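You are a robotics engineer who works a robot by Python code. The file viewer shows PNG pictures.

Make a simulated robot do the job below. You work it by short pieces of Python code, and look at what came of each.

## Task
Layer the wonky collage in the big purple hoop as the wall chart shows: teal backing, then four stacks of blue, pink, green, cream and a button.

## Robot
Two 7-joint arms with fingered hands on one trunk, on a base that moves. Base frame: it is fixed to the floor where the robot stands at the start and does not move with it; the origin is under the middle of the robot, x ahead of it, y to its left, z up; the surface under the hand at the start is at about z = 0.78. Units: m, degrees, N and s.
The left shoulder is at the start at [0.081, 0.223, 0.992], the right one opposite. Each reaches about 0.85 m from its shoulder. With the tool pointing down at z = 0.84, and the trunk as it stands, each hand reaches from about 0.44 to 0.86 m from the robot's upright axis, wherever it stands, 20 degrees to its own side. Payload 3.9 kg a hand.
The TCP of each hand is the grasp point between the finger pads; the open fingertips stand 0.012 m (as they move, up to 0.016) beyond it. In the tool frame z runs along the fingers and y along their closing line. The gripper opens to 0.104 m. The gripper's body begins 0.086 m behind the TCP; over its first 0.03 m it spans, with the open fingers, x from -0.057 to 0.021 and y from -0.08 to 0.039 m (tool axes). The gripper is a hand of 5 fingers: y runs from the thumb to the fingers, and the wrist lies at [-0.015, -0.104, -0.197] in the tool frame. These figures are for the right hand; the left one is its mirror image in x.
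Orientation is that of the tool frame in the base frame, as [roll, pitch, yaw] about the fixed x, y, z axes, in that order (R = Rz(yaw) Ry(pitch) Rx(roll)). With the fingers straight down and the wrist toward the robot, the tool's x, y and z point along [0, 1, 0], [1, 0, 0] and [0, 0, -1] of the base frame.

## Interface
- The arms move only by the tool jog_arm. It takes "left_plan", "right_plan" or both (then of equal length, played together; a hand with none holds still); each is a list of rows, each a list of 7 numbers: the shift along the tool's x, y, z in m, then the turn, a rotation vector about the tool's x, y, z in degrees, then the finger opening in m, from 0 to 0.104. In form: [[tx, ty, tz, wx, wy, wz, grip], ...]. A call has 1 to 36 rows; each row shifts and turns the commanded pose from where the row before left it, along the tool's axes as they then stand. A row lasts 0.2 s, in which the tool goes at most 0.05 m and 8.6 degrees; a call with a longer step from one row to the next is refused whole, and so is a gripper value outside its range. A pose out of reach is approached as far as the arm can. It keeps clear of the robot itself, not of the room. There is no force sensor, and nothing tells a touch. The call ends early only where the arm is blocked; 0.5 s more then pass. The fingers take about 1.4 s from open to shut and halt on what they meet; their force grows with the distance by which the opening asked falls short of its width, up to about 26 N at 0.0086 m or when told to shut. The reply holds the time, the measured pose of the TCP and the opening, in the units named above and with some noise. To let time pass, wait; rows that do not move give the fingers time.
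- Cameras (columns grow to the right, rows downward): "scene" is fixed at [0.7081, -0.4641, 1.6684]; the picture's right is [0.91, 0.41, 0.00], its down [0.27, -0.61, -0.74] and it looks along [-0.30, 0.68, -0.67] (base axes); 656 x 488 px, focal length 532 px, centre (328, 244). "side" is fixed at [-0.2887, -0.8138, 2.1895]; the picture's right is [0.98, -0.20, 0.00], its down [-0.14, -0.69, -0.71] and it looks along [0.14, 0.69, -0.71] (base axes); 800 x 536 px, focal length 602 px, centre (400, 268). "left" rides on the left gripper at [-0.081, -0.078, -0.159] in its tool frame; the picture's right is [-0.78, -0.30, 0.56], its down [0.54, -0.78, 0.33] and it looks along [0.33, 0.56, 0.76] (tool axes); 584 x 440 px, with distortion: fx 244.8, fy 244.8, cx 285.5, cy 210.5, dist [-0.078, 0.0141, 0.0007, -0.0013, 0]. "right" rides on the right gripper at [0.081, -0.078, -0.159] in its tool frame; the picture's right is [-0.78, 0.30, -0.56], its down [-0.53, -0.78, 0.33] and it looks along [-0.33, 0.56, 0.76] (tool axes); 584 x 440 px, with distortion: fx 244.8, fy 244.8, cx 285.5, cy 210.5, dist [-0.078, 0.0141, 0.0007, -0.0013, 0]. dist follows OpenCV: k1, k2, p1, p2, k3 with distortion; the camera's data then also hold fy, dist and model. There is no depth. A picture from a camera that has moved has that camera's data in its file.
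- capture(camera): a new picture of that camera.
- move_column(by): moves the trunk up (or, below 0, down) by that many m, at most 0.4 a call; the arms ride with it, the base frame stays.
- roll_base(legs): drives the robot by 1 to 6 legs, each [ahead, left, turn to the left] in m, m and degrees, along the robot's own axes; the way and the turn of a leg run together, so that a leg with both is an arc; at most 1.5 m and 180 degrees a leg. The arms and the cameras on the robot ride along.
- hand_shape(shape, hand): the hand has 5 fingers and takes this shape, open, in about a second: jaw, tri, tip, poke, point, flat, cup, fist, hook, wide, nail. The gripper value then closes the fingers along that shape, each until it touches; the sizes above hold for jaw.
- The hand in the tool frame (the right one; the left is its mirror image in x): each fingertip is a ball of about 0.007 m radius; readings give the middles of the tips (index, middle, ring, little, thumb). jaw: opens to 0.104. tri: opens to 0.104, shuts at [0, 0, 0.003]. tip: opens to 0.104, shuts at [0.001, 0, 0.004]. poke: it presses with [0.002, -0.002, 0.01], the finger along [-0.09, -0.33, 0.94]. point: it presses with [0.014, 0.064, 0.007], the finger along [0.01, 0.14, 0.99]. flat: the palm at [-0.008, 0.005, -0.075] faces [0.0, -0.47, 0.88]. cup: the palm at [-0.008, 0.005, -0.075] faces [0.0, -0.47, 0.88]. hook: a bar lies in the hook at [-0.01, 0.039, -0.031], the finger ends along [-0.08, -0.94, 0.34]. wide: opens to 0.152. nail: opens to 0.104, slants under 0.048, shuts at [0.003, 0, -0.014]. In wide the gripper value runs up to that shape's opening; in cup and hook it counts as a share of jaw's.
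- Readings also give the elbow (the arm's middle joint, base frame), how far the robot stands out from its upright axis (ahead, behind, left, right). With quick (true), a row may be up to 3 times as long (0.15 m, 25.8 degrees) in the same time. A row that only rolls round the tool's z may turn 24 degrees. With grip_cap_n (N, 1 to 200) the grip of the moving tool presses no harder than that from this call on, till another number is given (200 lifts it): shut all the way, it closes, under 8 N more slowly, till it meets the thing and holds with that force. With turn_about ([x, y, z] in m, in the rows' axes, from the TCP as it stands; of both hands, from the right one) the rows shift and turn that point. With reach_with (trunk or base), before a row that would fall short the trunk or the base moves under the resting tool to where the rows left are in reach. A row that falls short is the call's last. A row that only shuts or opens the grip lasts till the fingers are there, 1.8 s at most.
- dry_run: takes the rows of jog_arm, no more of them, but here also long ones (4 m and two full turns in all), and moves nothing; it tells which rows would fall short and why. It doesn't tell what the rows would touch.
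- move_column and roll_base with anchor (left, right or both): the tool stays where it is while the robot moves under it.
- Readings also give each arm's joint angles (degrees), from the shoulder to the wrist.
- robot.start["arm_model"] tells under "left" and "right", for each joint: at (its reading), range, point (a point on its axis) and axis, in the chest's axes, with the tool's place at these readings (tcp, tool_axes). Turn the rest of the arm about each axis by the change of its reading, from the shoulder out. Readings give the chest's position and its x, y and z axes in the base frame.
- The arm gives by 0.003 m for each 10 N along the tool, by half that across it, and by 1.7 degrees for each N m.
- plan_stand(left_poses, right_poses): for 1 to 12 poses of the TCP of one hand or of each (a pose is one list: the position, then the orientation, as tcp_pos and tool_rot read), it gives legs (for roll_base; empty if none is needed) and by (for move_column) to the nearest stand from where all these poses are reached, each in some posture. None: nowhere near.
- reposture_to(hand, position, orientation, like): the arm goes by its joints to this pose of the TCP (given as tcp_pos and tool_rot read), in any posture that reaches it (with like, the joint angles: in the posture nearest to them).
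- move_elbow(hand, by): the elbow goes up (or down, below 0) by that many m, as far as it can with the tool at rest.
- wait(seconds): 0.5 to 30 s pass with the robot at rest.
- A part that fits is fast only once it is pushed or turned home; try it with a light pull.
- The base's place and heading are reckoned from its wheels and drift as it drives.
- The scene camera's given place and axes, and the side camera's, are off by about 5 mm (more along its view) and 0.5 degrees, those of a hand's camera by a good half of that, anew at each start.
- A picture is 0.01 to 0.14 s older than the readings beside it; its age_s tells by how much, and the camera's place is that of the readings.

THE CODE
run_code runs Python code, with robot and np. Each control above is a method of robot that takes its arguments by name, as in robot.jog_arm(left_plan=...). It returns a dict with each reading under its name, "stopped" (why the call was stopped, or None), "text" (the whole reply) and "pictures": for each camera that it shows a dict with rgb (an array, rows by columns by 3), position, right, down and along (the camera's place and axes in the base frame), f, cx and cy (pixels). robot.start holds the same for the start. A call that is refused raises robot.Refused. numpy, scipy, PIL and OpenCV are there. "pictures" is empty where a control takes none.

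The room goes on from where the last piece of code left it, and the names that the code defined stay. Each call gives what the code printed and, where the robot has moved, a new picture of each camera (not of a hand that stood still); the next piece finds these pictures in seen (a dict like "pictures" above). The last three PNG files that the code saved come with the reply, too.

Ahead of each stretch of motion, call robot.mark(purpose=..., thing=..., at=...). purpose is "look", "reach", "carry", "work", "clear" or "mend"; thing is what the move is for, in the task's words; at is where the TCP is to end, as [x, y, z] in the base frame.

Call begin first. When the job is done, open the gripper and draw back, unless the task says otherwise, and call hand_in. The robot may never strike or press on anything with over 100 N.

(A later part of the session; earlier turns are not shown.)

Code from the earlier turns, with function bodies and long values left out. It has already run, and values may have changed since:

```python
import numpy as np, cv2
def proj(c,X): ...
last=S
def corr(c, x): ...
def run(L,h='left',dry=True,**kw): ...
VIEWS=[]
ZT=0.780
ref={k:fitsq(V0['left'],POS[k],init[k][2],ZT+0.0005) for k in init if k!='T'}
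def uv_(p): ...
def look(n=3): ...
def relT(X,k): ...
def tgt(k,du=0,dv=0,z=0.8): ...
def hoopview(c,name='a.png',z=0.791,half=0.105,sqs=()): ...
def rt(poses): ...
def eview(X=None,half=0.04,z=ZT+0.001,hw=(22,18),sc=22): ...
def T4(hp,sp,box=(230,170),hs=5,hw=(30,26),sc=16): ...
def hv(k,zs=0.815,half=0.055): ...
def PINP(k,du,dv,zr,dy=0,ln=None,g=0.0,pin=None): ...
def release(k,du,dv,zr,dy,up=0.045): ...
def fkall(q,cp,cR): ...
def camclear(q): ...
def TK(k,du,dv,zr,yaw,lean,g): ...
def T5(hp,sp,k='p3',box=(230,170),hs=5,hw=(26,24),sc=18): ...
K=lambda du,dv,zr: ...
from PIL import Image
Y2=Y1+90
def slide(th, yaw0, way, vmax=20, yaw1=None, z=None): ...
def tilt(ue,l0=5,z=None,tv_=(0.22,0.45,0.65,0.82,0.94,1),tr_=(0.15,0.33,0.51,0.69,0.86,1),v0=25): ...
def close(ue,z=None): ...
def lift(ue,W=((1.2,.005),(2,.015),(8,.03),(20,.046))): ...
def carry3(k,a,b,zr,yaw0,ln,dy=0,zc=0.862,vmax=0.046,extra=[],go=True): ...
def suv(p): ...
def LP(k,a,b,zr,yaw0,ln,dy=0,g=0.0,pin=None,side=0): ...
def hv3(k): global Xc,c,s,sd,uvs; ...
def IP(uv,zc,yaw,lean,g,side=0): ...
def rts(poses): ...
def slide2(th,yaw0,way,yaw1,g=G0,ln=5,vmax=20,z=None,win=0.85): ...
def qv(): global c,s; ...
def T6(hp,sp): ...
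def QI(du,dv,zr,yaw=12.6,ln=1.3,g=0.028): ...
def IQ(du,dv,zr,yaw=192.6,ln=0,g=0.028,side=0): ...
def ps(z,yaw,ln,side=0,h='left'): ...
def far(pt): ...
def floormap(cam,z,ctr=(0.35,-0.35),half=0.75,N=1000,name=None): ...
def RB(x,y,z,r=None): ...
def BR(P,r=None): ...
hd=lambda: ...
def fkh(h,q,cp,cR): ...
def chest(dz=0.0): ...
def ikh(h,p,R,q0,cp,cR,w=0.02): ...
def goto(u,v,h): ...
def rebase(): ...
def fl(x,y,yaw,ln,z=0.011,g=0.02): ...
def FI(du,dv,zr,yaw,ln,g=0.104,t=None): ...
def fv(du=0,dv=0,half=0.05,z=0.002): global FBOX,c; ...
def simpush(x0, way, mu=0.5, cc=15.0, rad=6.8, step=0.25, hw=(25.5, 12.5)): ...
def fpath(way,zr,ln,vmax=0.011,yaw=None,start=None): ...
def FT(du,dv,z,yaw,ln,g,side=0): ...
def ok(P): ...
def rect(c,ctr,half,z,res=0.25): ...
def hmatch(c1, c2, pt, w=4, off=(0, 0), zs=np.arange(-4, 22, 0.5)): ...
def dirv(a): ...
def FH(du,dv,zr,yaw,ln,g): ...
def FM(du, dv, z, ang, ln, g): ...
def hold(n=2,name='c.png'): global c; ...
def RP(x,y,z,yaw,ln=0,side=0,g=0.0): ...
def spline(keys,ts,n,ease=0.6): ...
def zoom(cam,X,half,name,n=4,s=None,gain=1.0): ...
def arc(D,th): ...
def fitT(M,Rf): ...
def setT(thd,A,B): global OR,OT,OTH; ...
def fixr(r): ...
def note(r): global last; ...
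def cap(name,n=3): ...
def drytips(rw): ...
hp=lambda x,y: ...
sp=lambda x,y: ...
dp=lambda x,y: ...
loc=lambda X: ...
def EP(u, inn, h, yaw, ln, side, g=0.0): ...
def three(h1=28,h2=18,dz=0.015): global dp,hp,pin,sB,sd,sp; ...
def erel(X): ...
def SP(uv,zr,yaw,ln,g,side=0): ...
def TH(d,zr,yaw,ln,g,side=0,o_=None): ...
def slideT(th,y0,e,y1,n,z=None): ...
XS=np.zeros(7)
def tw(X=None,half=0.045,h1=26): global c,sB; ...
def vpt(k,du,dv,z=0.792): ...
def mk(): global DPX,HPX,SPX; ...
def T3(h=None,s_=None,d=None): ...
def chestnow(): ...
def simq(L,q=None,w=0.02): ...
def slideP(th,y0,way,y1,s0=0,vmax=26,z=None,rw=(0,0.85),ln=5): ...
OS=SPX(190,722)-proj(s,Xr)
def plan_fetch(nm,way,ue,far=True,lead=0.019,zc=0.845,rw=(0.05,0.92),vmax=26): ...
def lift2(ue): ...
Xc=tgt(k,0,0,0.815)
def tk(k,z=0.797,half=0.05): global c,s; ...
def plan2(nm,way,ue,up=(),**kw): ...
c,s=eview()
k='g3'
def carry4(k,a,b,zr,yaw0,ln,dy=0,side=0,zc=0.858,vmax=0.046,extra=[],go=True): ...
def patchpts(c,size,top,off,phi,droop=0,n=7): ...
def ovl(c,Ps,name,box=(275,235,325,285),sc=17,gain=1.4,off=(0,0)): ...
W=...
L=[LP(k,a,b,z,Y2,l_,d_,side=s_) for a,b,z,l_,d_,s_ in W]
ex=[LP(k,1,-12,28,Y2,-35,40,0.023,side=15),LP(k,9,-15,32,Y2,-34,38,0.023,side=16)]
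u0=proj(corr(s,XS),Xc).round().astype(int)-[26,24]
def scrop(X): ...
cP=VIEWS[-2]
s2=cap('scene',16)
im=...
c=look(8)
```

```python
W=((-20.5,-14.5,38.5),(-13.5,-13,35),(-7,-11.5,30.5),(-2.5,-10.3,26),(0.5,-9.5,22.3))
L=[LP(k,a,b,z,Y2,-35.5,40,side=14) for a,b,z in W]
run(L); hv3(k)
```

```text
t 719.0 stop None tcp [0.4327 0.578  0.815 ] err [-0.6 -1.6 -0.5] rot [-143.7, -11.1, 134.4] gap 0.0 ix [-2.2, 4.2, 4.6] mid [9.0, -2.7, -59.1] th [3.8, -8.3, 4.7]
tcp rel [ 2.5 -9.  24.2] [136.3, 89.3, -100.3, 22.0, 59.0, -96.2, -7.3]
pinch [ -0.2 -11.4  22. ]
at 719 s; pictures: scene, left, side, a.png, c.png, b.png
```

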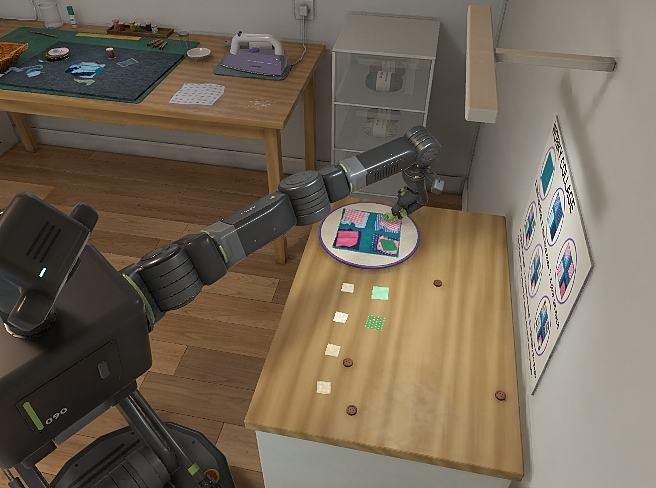

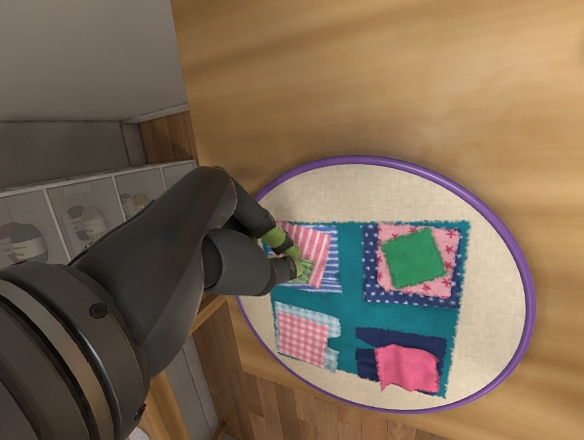

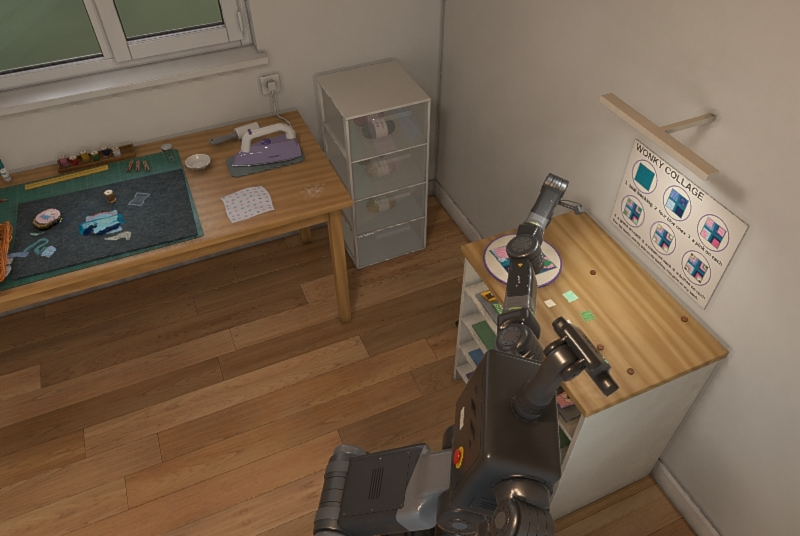

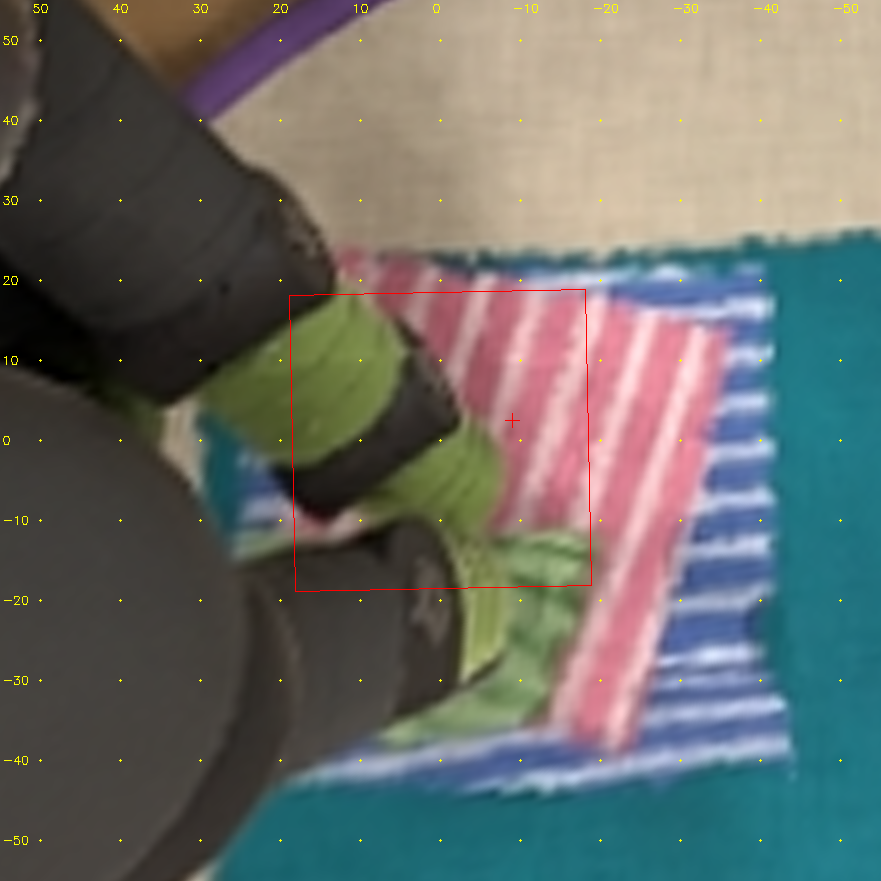

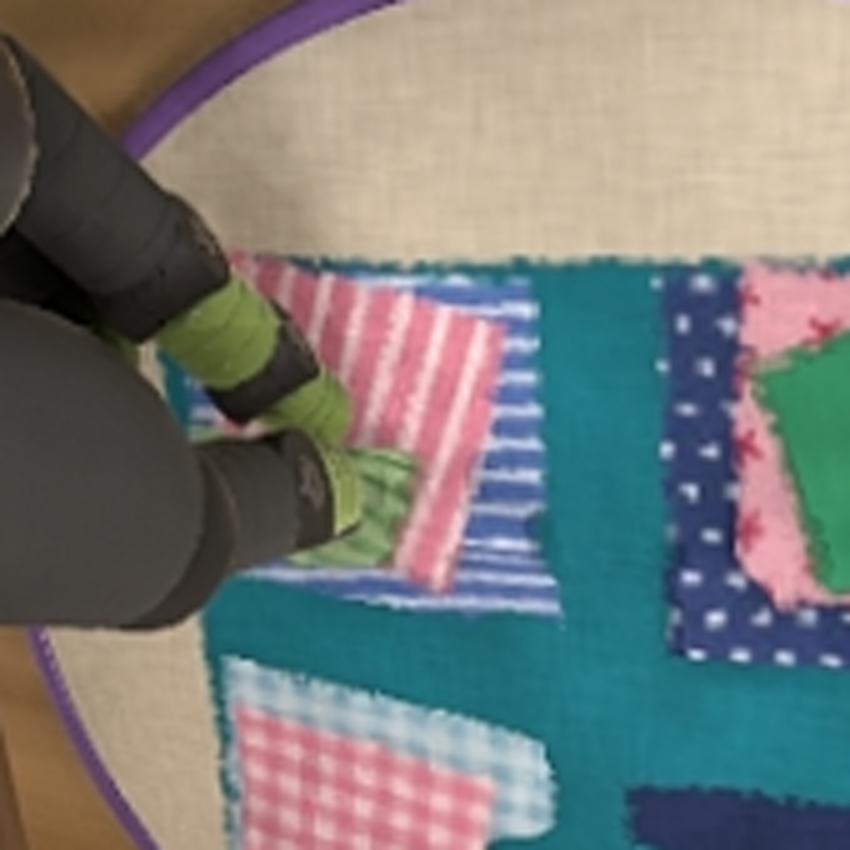

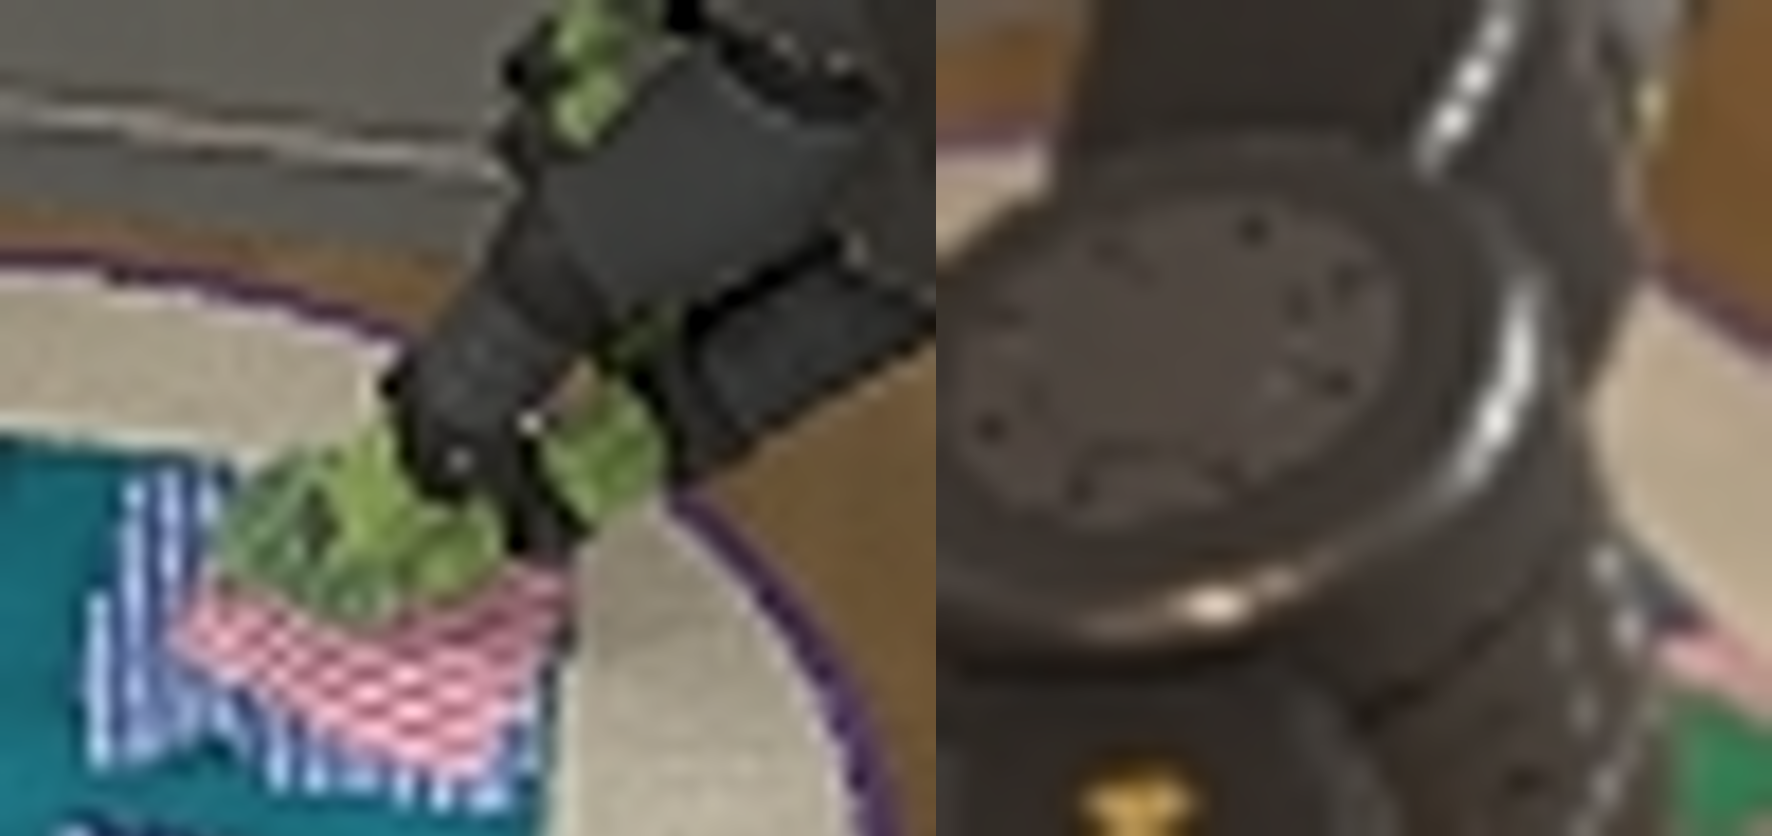

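```python
L=[LP(k,a,b,z,Y2,-35.5,dy,side=s_) for a,b,z,dy,s_ in ((4,-11.5,21.5,39,14.3),(8,-13.5,21,38,14.6))]
ex=[LP(k,8,-15,27.5,Y2,-35,38,0.023,side=15),LP(k,14,-19,30,Y2,-34,36,0.023,side=16)]
print(rt(L+ex)[:200]); run(L); hv3(k)
```

```text
OK
t 720.0 stop None tcp [0.4421 0.577  0.8138] err [ 0.4 -0.3 -0.4] rot [-143.5, -11.6, 131.9] gap 0.0 ix [-2.2, 4.2, 4.6] mid [9.0, -2.7, -59.1] th [3.8, -8.3, 4.7]
tcp rel [ 12.2 -11.3  22. ] [133.3, 87.2, -102.0, 19.8, 63.1, -94.5, -9.1]
pinch [  9.4 -13.6  19.8]
at 720 s; pictures: scene, left, side, a.png, c.png, b.png
```

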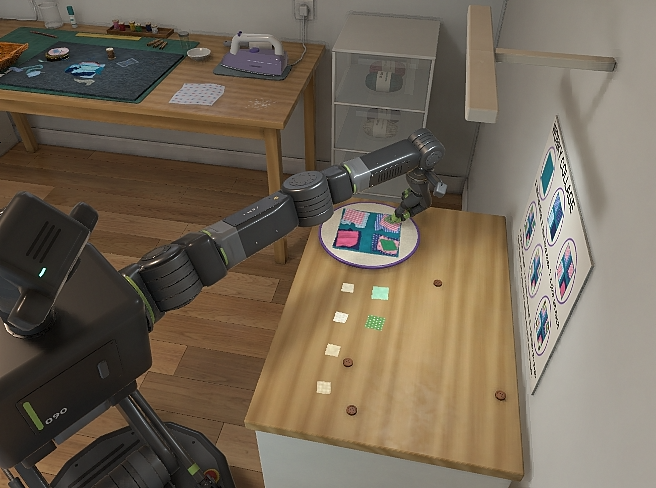

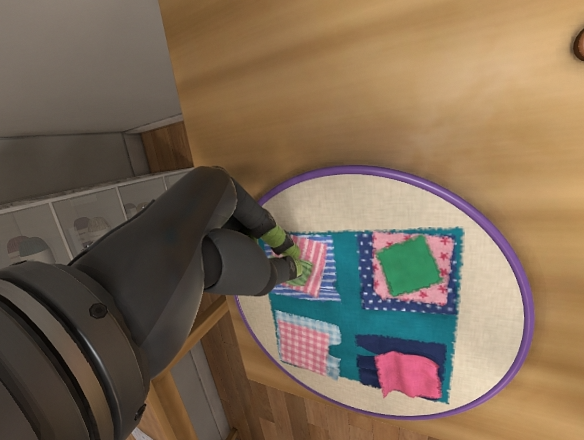

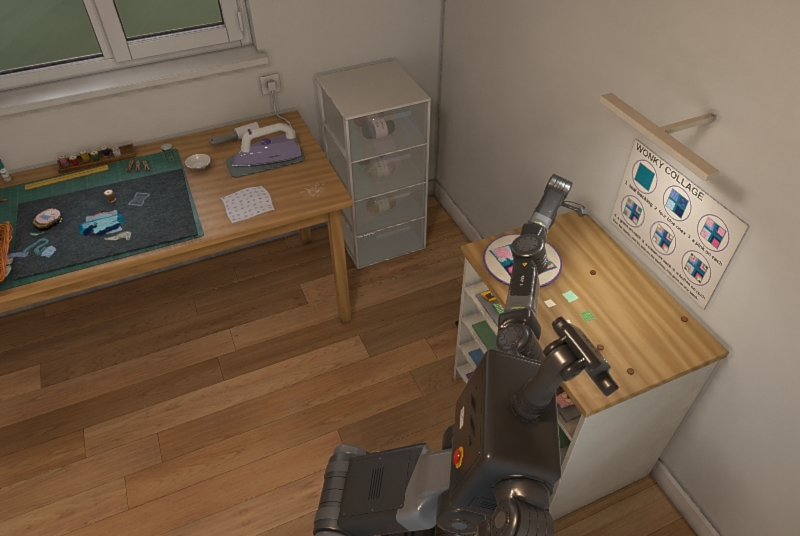

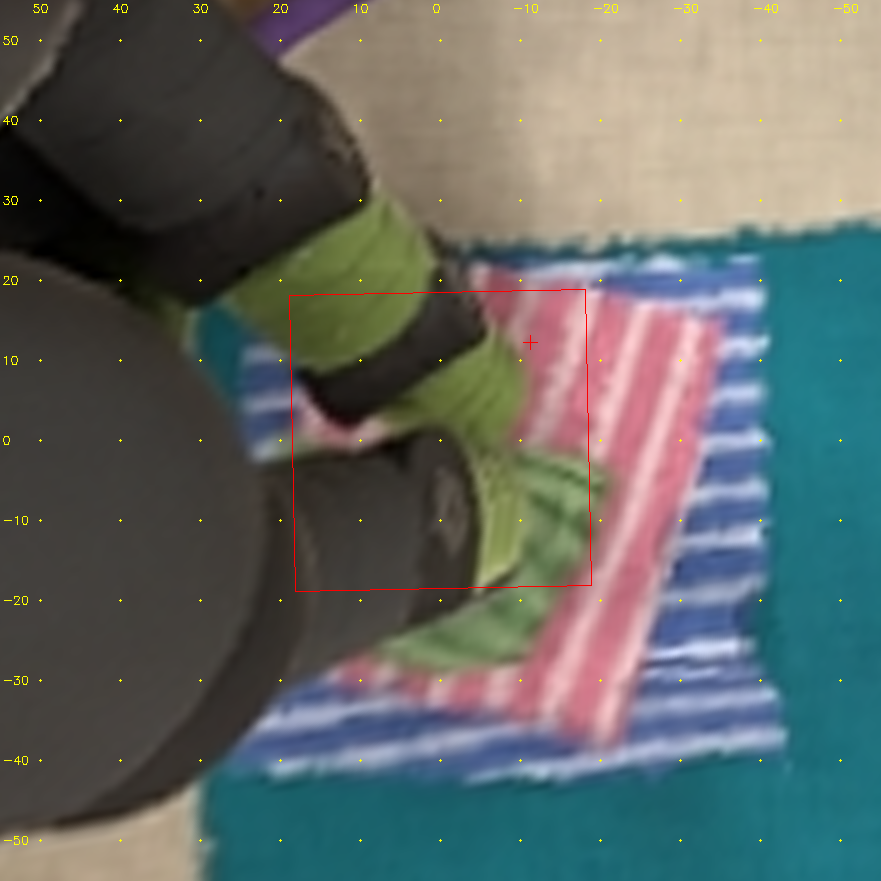

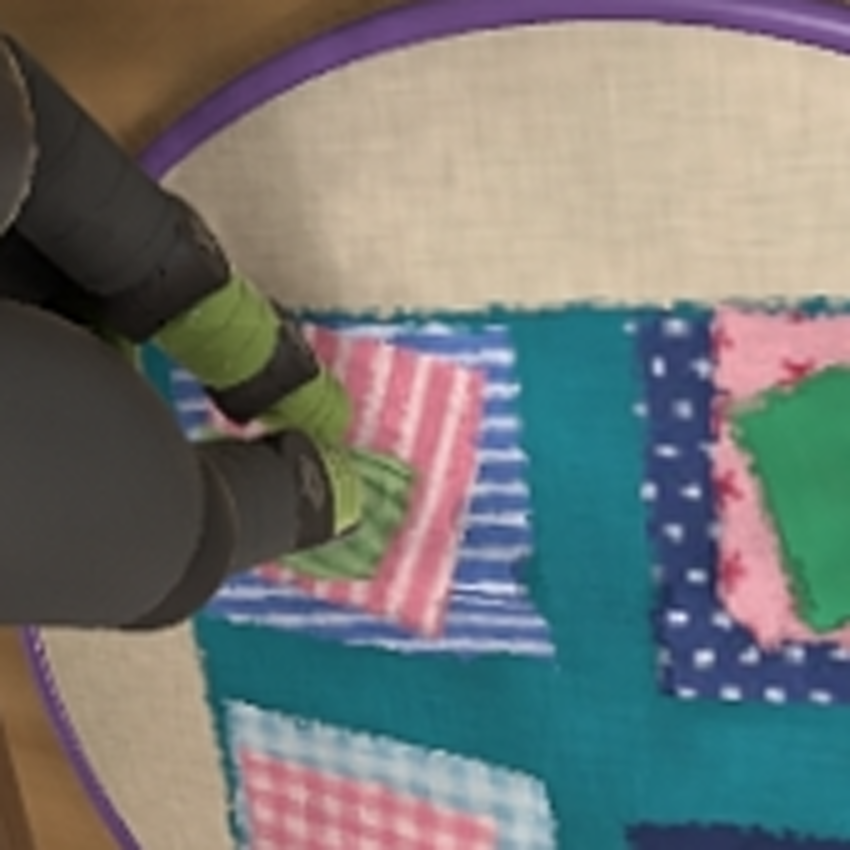

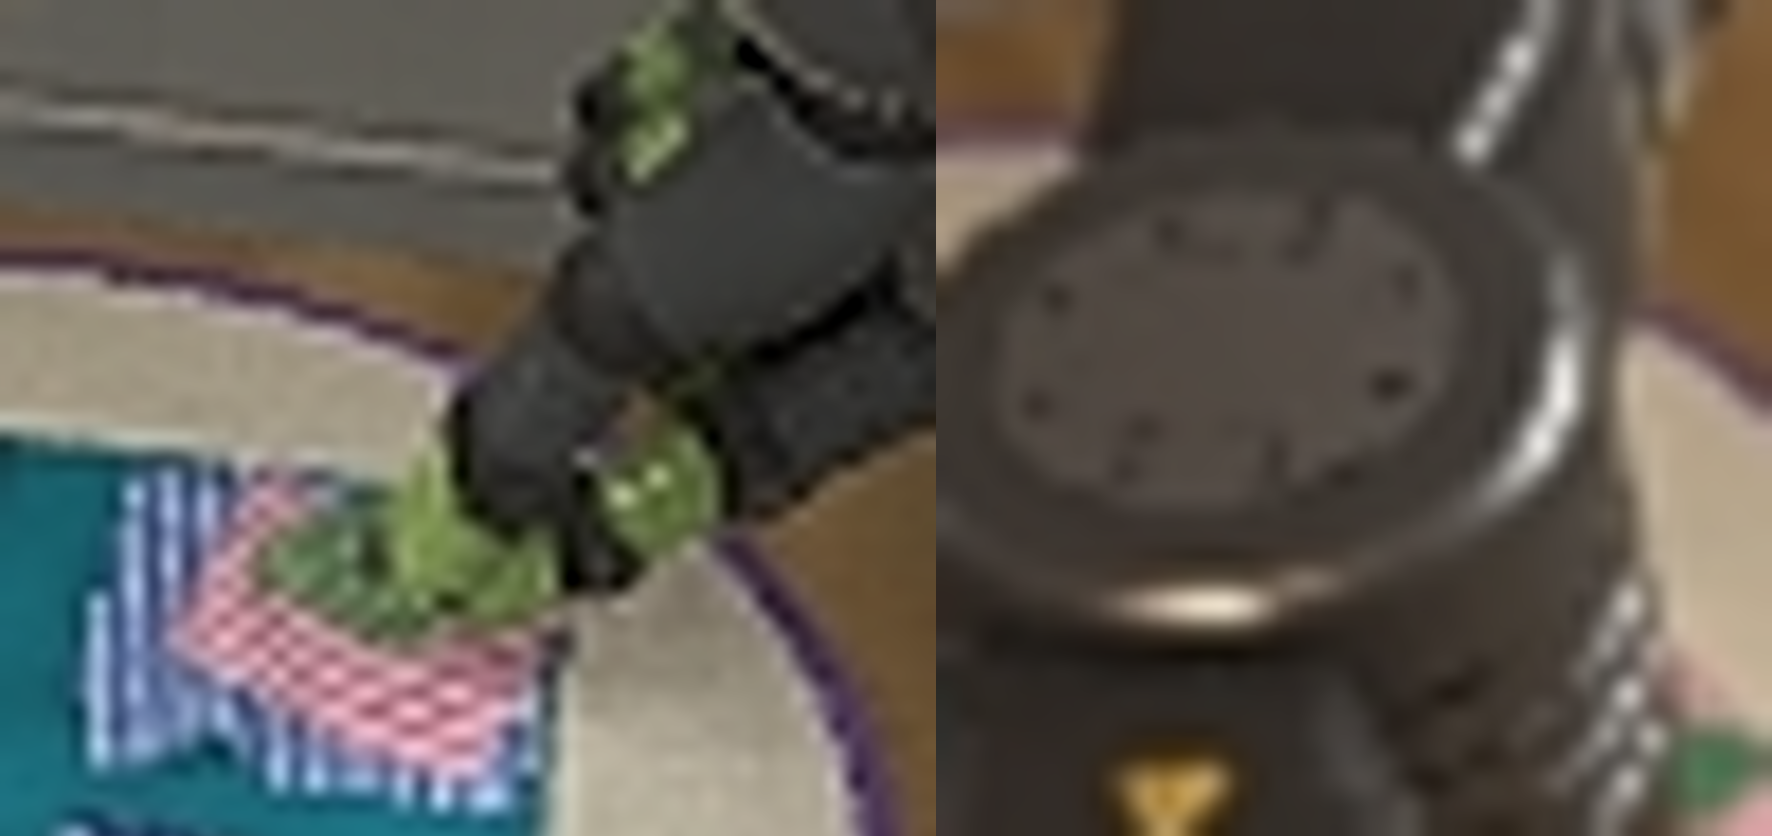

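```python
robot.mark(purpose='clear',thing='green patch on stack 3',at=[float(v) for v in LP(k,20,-26,48,Y2,-28,25,0.02,side=14)[0]])
L=[LP(k,a,b,z,Y2,ln,dy,g,side=s_) for a,b,z,ln,dy,g,s_ in ((8,-14,22,-35.5,38,0.008,14.6),(8,-15,24.5,-35.3,38,0.016,14.8),(8.5,-16,27.5,-35,38,0.023,15),(13.5,-18,29,-34,37,0.023,15.5),(19,-21,35,-32,33,0.022,15.5),(21,-27,48,-27,27,0.02,14))]
run(L); tk(k,z=0.795)
```

```text
t 721.9 stop None tcp [0.4578 0.566  0.8423] err [ 0.3 -0.3  0.5] rot [-152.3, -12.3, 123.3] gap 0.0206 ix [-0.4, 17.5, 4.2] mid [9.0, -2.4, -46.8] th [0.4, -18.2, 3.4]
tcp rel [ 24.1 -26.1  50.7]
tip 4 [  7.9 -33.4  49.2]
tip 0 [ 35.9 -19.2  32.1]
at 722 s; pictures: scene, left, side, a.png, b.png
```

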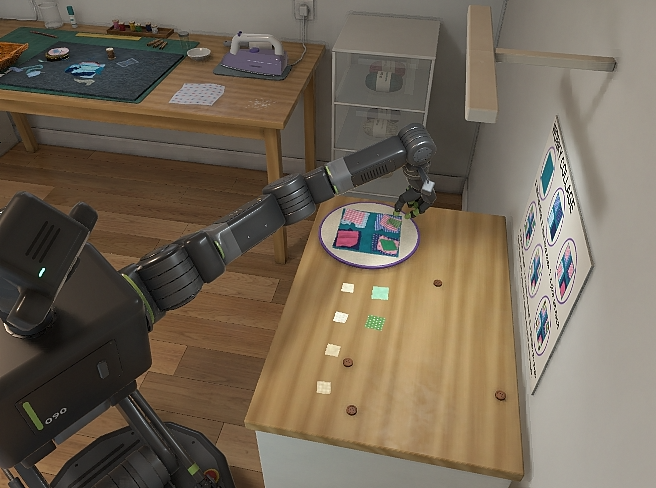

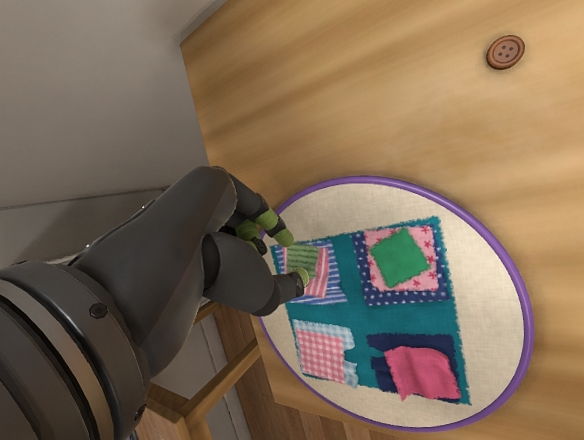

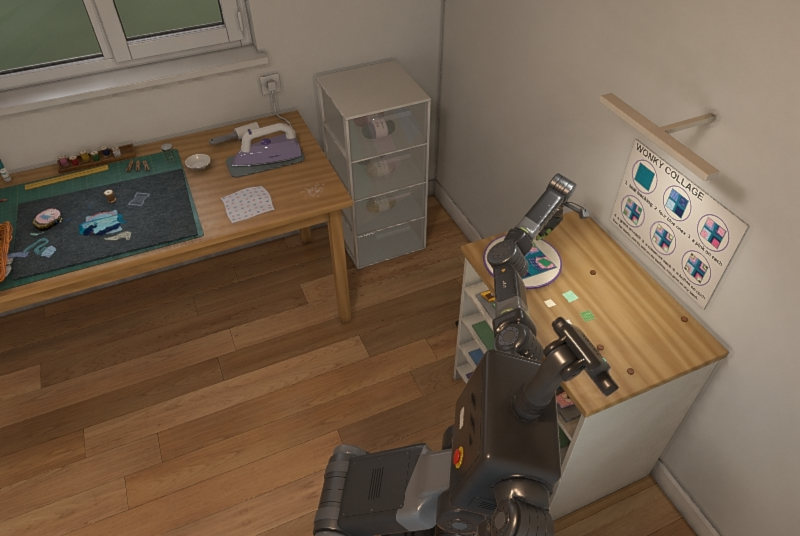

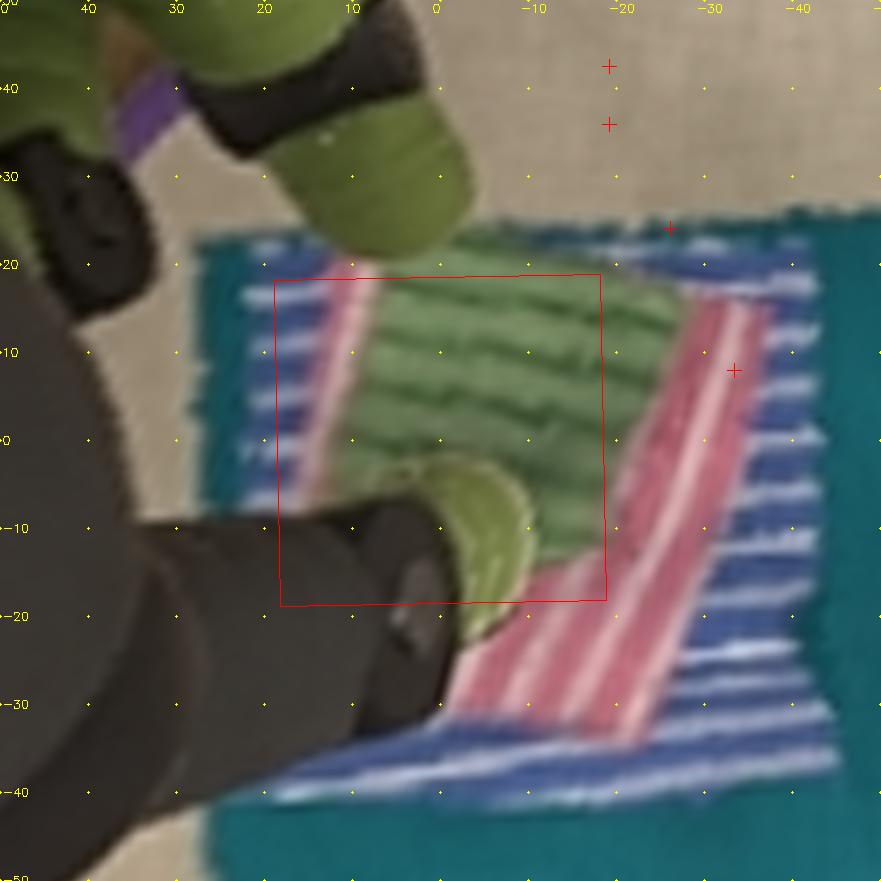

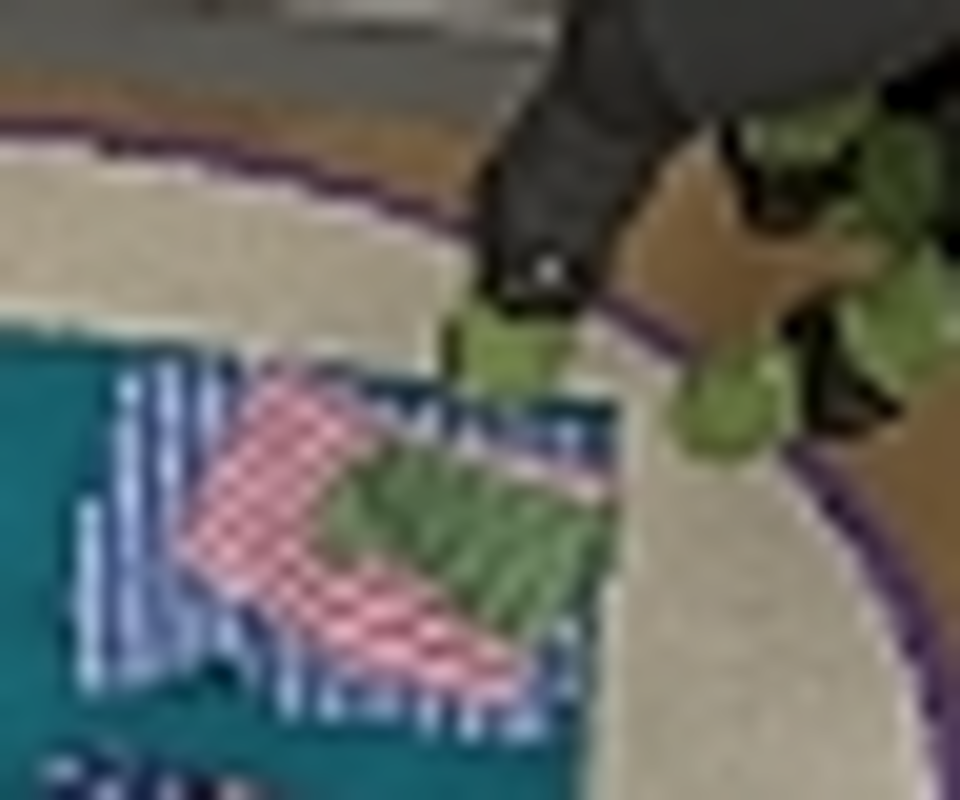

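```python
A,B,C,D=plan2('g2',[(98,-400),(104,-470)],105,far=True,lead=0.022,zc=0.845,rw=(0.1,0.92),vmax=30)
print(len(A),len(B),len(C),len(D)); print(rt(A+B+C))
Q=simq(A+B+C+D)
for q in Q[::4]: print(q)
x=ref['g2']; X=np.r_[x[:2],ZT]
robot.mark(purpose='reach',thing='dotted green patch',at=[float(v) for v in B[-1][0]])
run(A[:4]); c=look(4); hoopview(c,'c.png',z=0.794)
run(A[4:]+B); tw(X,half=0.04,h1=22)
```

```text
10 2 18 6
OK
(array([ 140.,  102.,  -93.,   55.,   54., -100.,   -5.]), np.float64(0.0), (105, 18), np.float64(0.962))
(array([147., 120., -97., 100.,  63., -96.,   9.]), np.float64(0.0), (106, -9), np.float64(0.888))
(array([ 152.,  130., -110.,  126.,   61.,  -83.,   20.]), np.float64(0.0), (100, -36), np.float64(0.841))
(array([ 153.,  130., -115.,  128.,   57.,  -80.,   23.]), np.float64(0.0), (97, -43), np.float64(0.839))
(array([ 155.,  123., -121.,  126.,   62.,  -75.,   19.]), np.float64(0.0), (99, -40), np.float64(0.855))
(array([ 160.,  111., -133.,  117.,   82.,  -65.,   -5.]), np.float64(0.0), (106, -11), np.float64(0.897))
(array([ 158.,   90., -146.,  107.,  112.,  -51.,  -35.]), np.float64(0.0), (105, 16), np.float64(0.991))
(array([ 147.,   75., -143.,  102.,  132.,  -47.,  -55.]), np.float64(0.0), (103, 27), np.float64(1.043))
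(array([ 146.,   53., -146.,   98.,  123.,  -52.,  -35.]), np.float64(0.0), (105, 16), np.float64(1.114))
t 724.0 stop None tcp [0.4807 0.4483 0.8378] err [ 1.5 -0.9 -1.4] rot [-165.6, -5.0, 112.7] gap 0.0206 ix [-0.4, 17.5, 4.2] mid [9.0, -2.4, -46.8] th [0.4, -18.2, 3.4]
t 725.9 stop None tcp [0.5138 0.2563 0.7943] err [-1.  -1.6  2. ] rot [174.7, -0.2, 97.3] gap 0.0204 ix [-0.4, 17.5, 4.2] mid [9.0, -2.4, -46.8] th [-0.2, -16.9, 2.2]
ctr [  57.7 -285.6] index [31.4 -3.7] 4.9 thumb [-3.  -0.9] 3.7 cam [-83.8 -75.5] 166
at 726 s; pictures: scene, left, side, c.png, a.png, b.png
```

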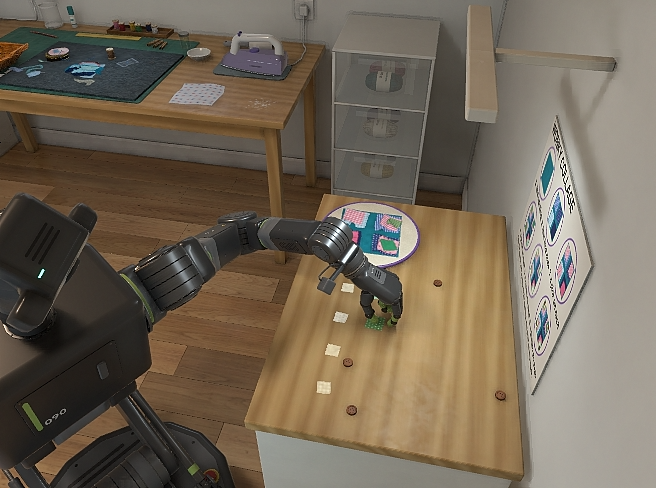

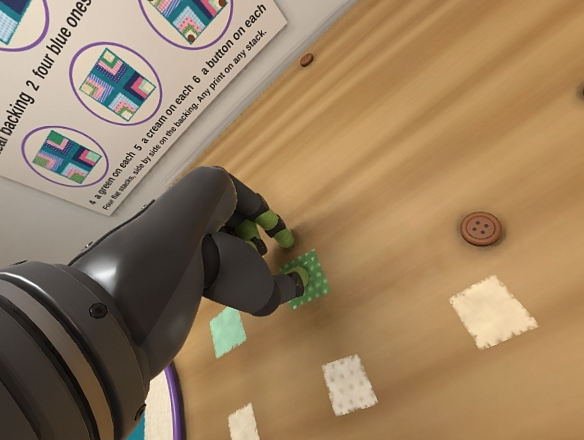

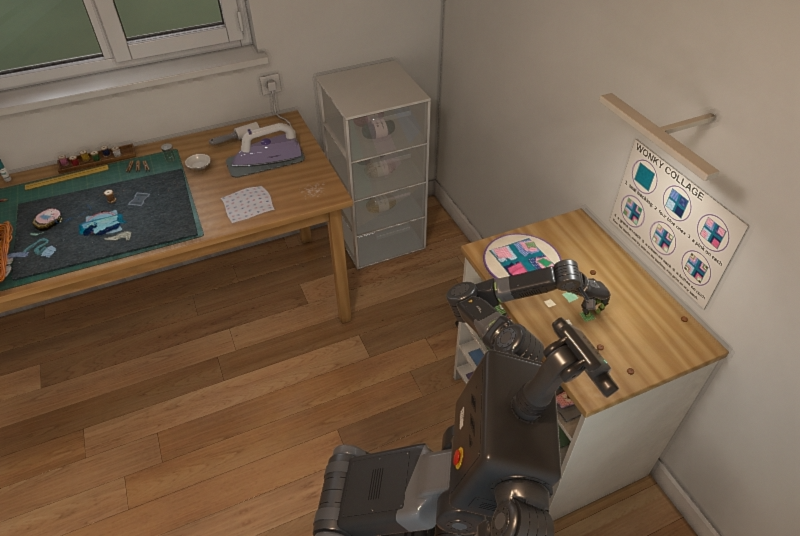

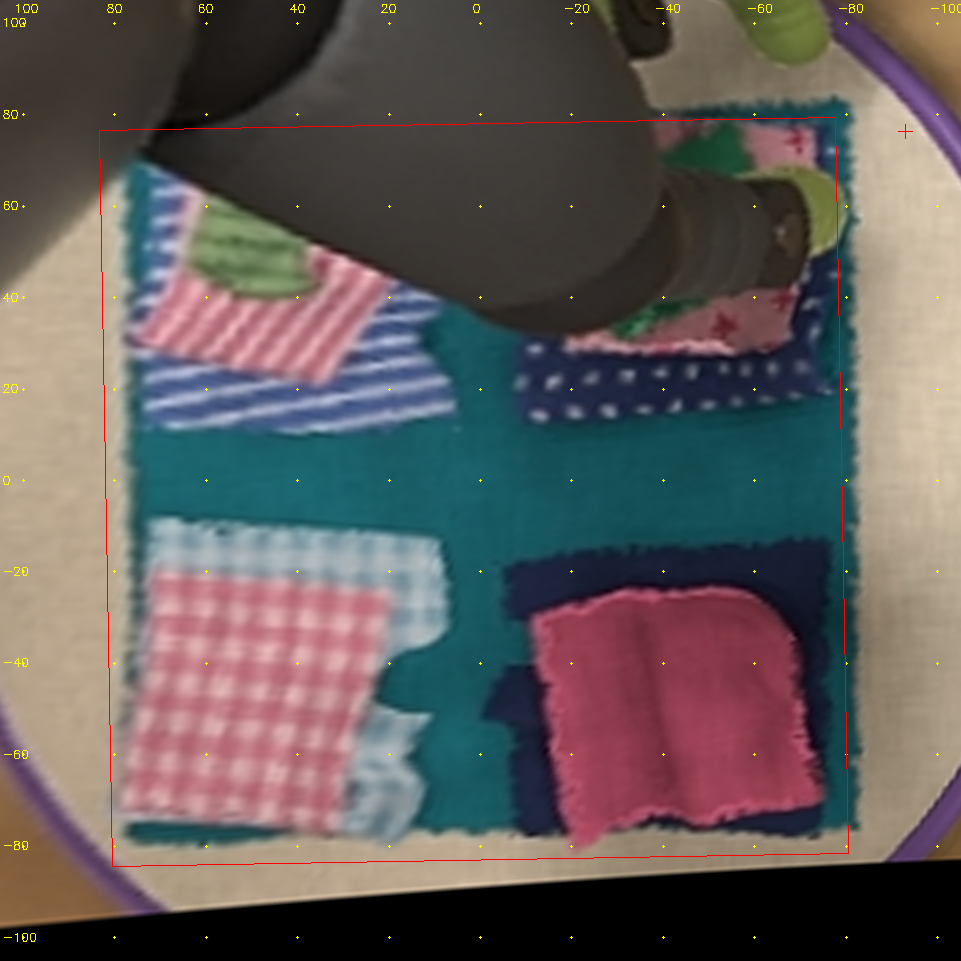

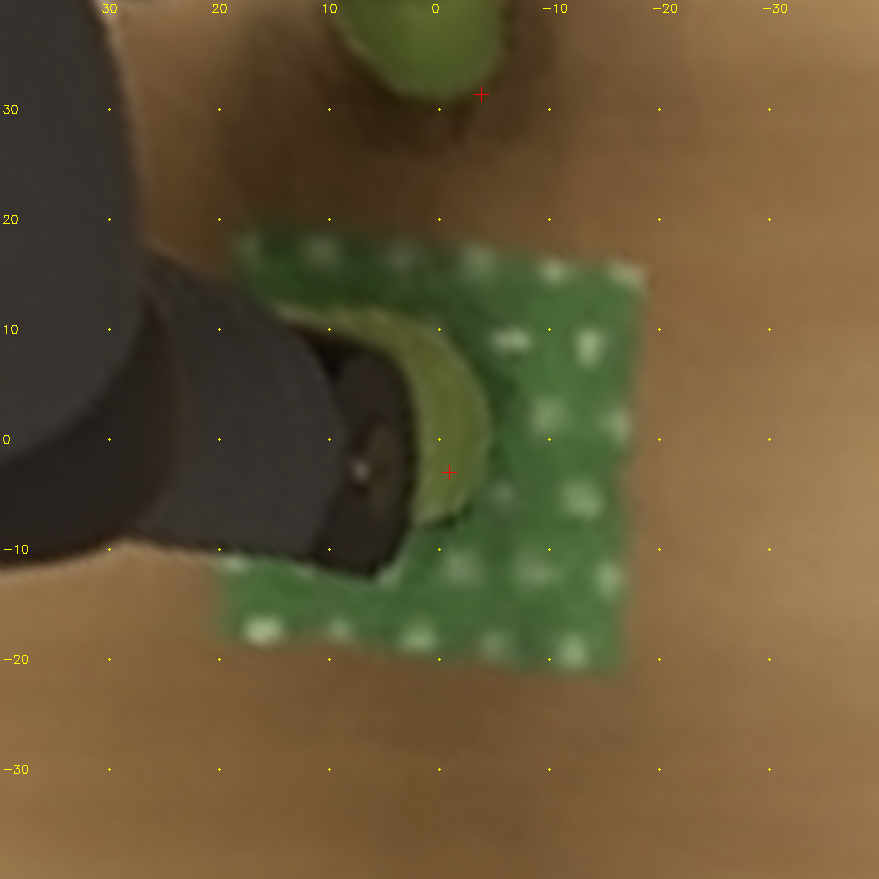

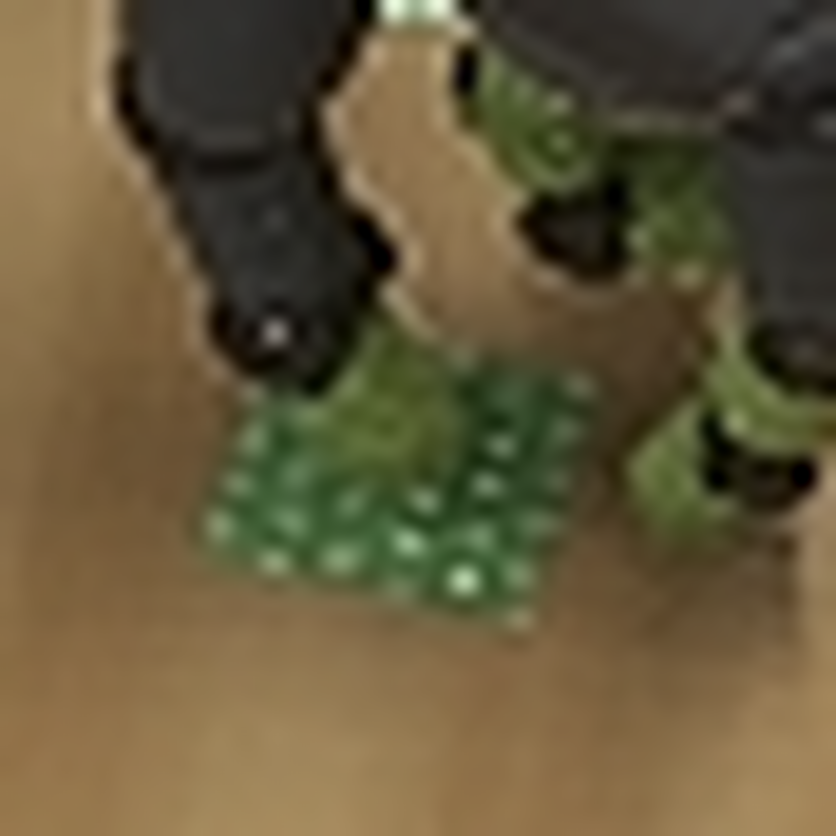

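```python
e=np.array(last['left_elbow']); print(e,uv_(e),last['left_joint angles'])
print(robot.start['arm_model']['left'] if False else [ (j['range']) for j in robot.start['arm_model']['left']['joints']] if isinstance(robot.start['arm_model']['left'],dict) and 'joints' in robot.start['arm_model']['left'] else robot.start['arm_model']['left'])
cp,cR=chestnow()
for q in simq(C+D)[::3]:
    J,_,_=fkh('left',q[0],cp,cR); print(q[0],uv_(J[3]),round(J[3][2],3))
s=zoom('scene',tgt('g3',0.003,-0.006,0.795),14,'b.png',n=12,s=30); sd=zoom('side',tgt('g3',0.003,-0.006,0.795),14,'a.png',n=12,s=30,gain=1.3)
```

```text
[0.1325 0.3265 0.8505] [-288.6 -141.8] [148.2, 129.3, -112.1, 127.8, 58.6, -77.9, 24.1]
{'at': [24.53, 81.33, 46.81, 121.92, 93.77, -110.72, 27.28], 'range': [[-66.0, 170.0], [-23.0, 147.0], [-147.0, 147.0], [2.0, 144.0], [-164.0, 164.0], [-115.0, 115.0], [-172.0, 172.0]], 'point': [[0.0381, 0.1515, 0.0006], [0.038, 0.221, 0.0007], [0.0441, 0.3182, -0.0125], [0.0649, 0.5471, -0.0247], [0.0926, 0.5234, 0.0671], [0.1419, 0.4347, 0.246], [0.185, 0.4349, 0.2118]], 'axis': [[0.0005, -1.0, -0.002], [0.909, -0.0004, 0.4167], [-0.0623, -0.9889, 0.1351], [0.9448, -0.1021, -0.3114], [-0.2401, 0.431, -0.8698], [-0.2847, -0.8879, -0.3614], [-0.7831, -0.0021, 0.6219]], 'slides': [False, False, False, False, False, False, False], 'tcp': [0.2926, 0.4203, 0.0813], 'tool_axes': [[-0.0005, 1.0, 0.0028], [0.968, -0.0002, 0.2511], [0.2511, 0.0028, -0.968]]}
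[ 148.  128. -114.  127.   58.  -77.   25.] [-289.5 -138.4] 0.856
[ 150.  124. -118.  127.   60.  -75.   25.] [-267.1 -137.4] 0.864
[ 152.  116. -124.  121.   72.  -67.    9.] [-228.7 -136.5] 0.888
[ 155.  105. -133.  114.   90.  -59.  -11.] [-181.2 -142.9] 0.927
[ 153.   89. -141.  107.  113.  -51.  -36.] [-127.5 -166.2] 0.994
[ 145.   77. -139.  101.  130.  -50.  -55.] [ -88.5 -201.9] 1.035
[ 145.   69. -141.  101.  127.  -48.  -47.] [ -67.8 -231.4] 1.063
[ 143.   46. -145.   95.  122.  -57.  -31.] [ -30.5 -338.6] 1.125
at 726 s; pictures: b.png, a.png
```

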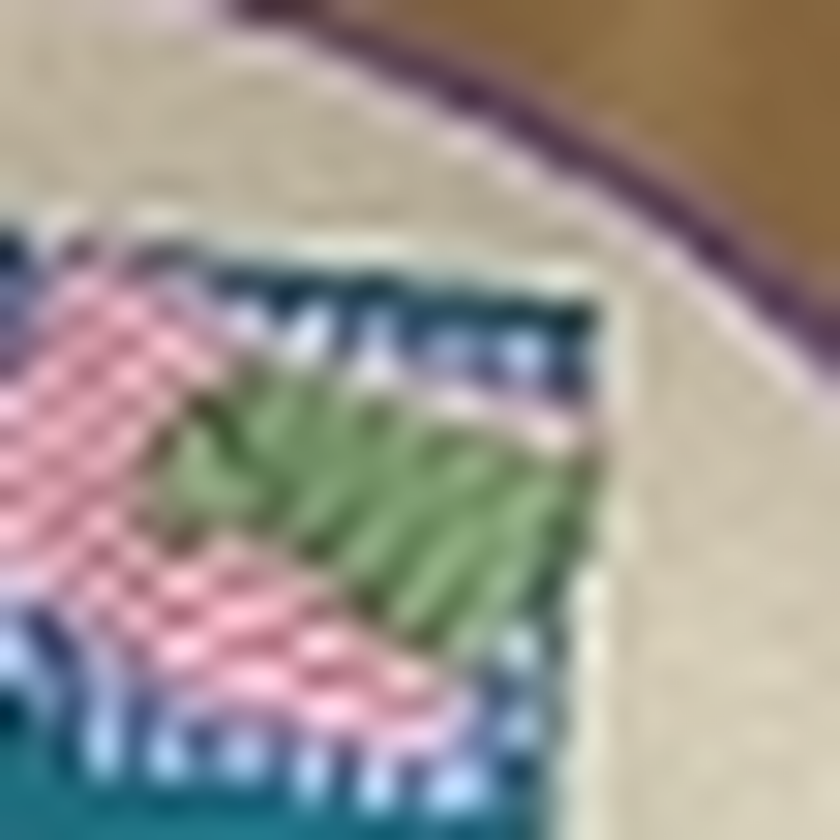

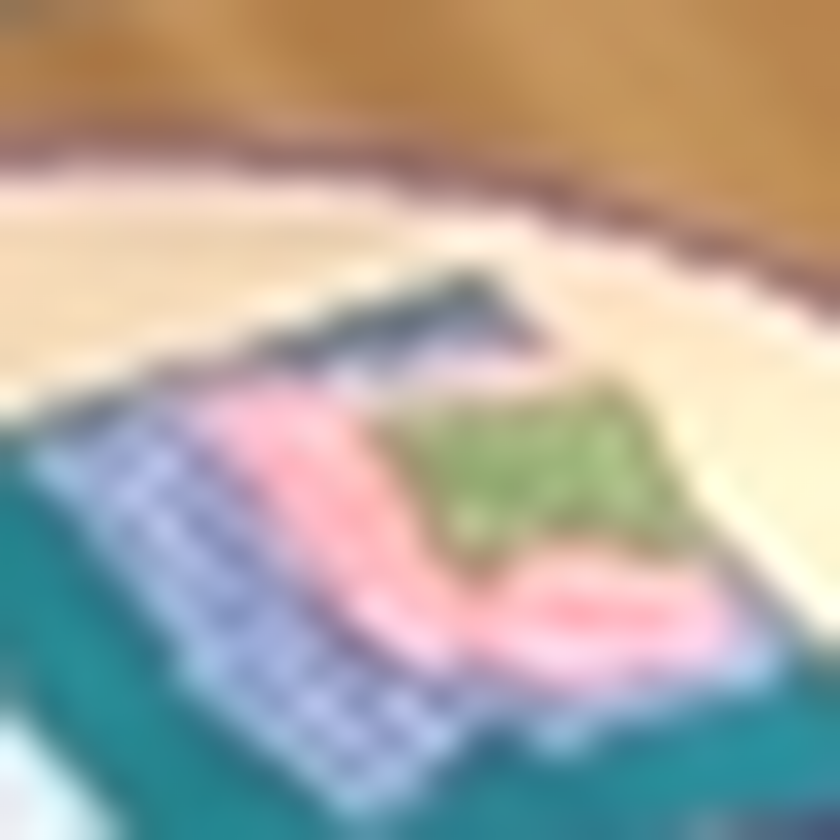

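```python
robot.mark(purpose='reach',thing='dotted green patch, slid to the table edge to pinch it',at=[float(v) for v in D[-1][0]])
run(C+D); c,s=eview(); print(last['left_joint angles'])
```

```text
t 731.2 stop None tcp [ 0.609  -0.0202  0.7788] err [ 2.5 -1.2  0.6] rot [-137.6, 0.2, 12.9] gap 0.0199 ix [-0.4, 17.5, 4.2] mid [9.0, -2.4, -46.8] th [-0.9, -17.2, 2.7]
thumb [ 106.4 -562.8] in from edge 0.4 z 8.7 | index [ 107.3 -587.4] -15.8
[128.8, 43.6, -125.4, 89.9, 106.3, -77.7, -19.8]
at 731 s; pictures: scene, left, side, a.png, b.png
```

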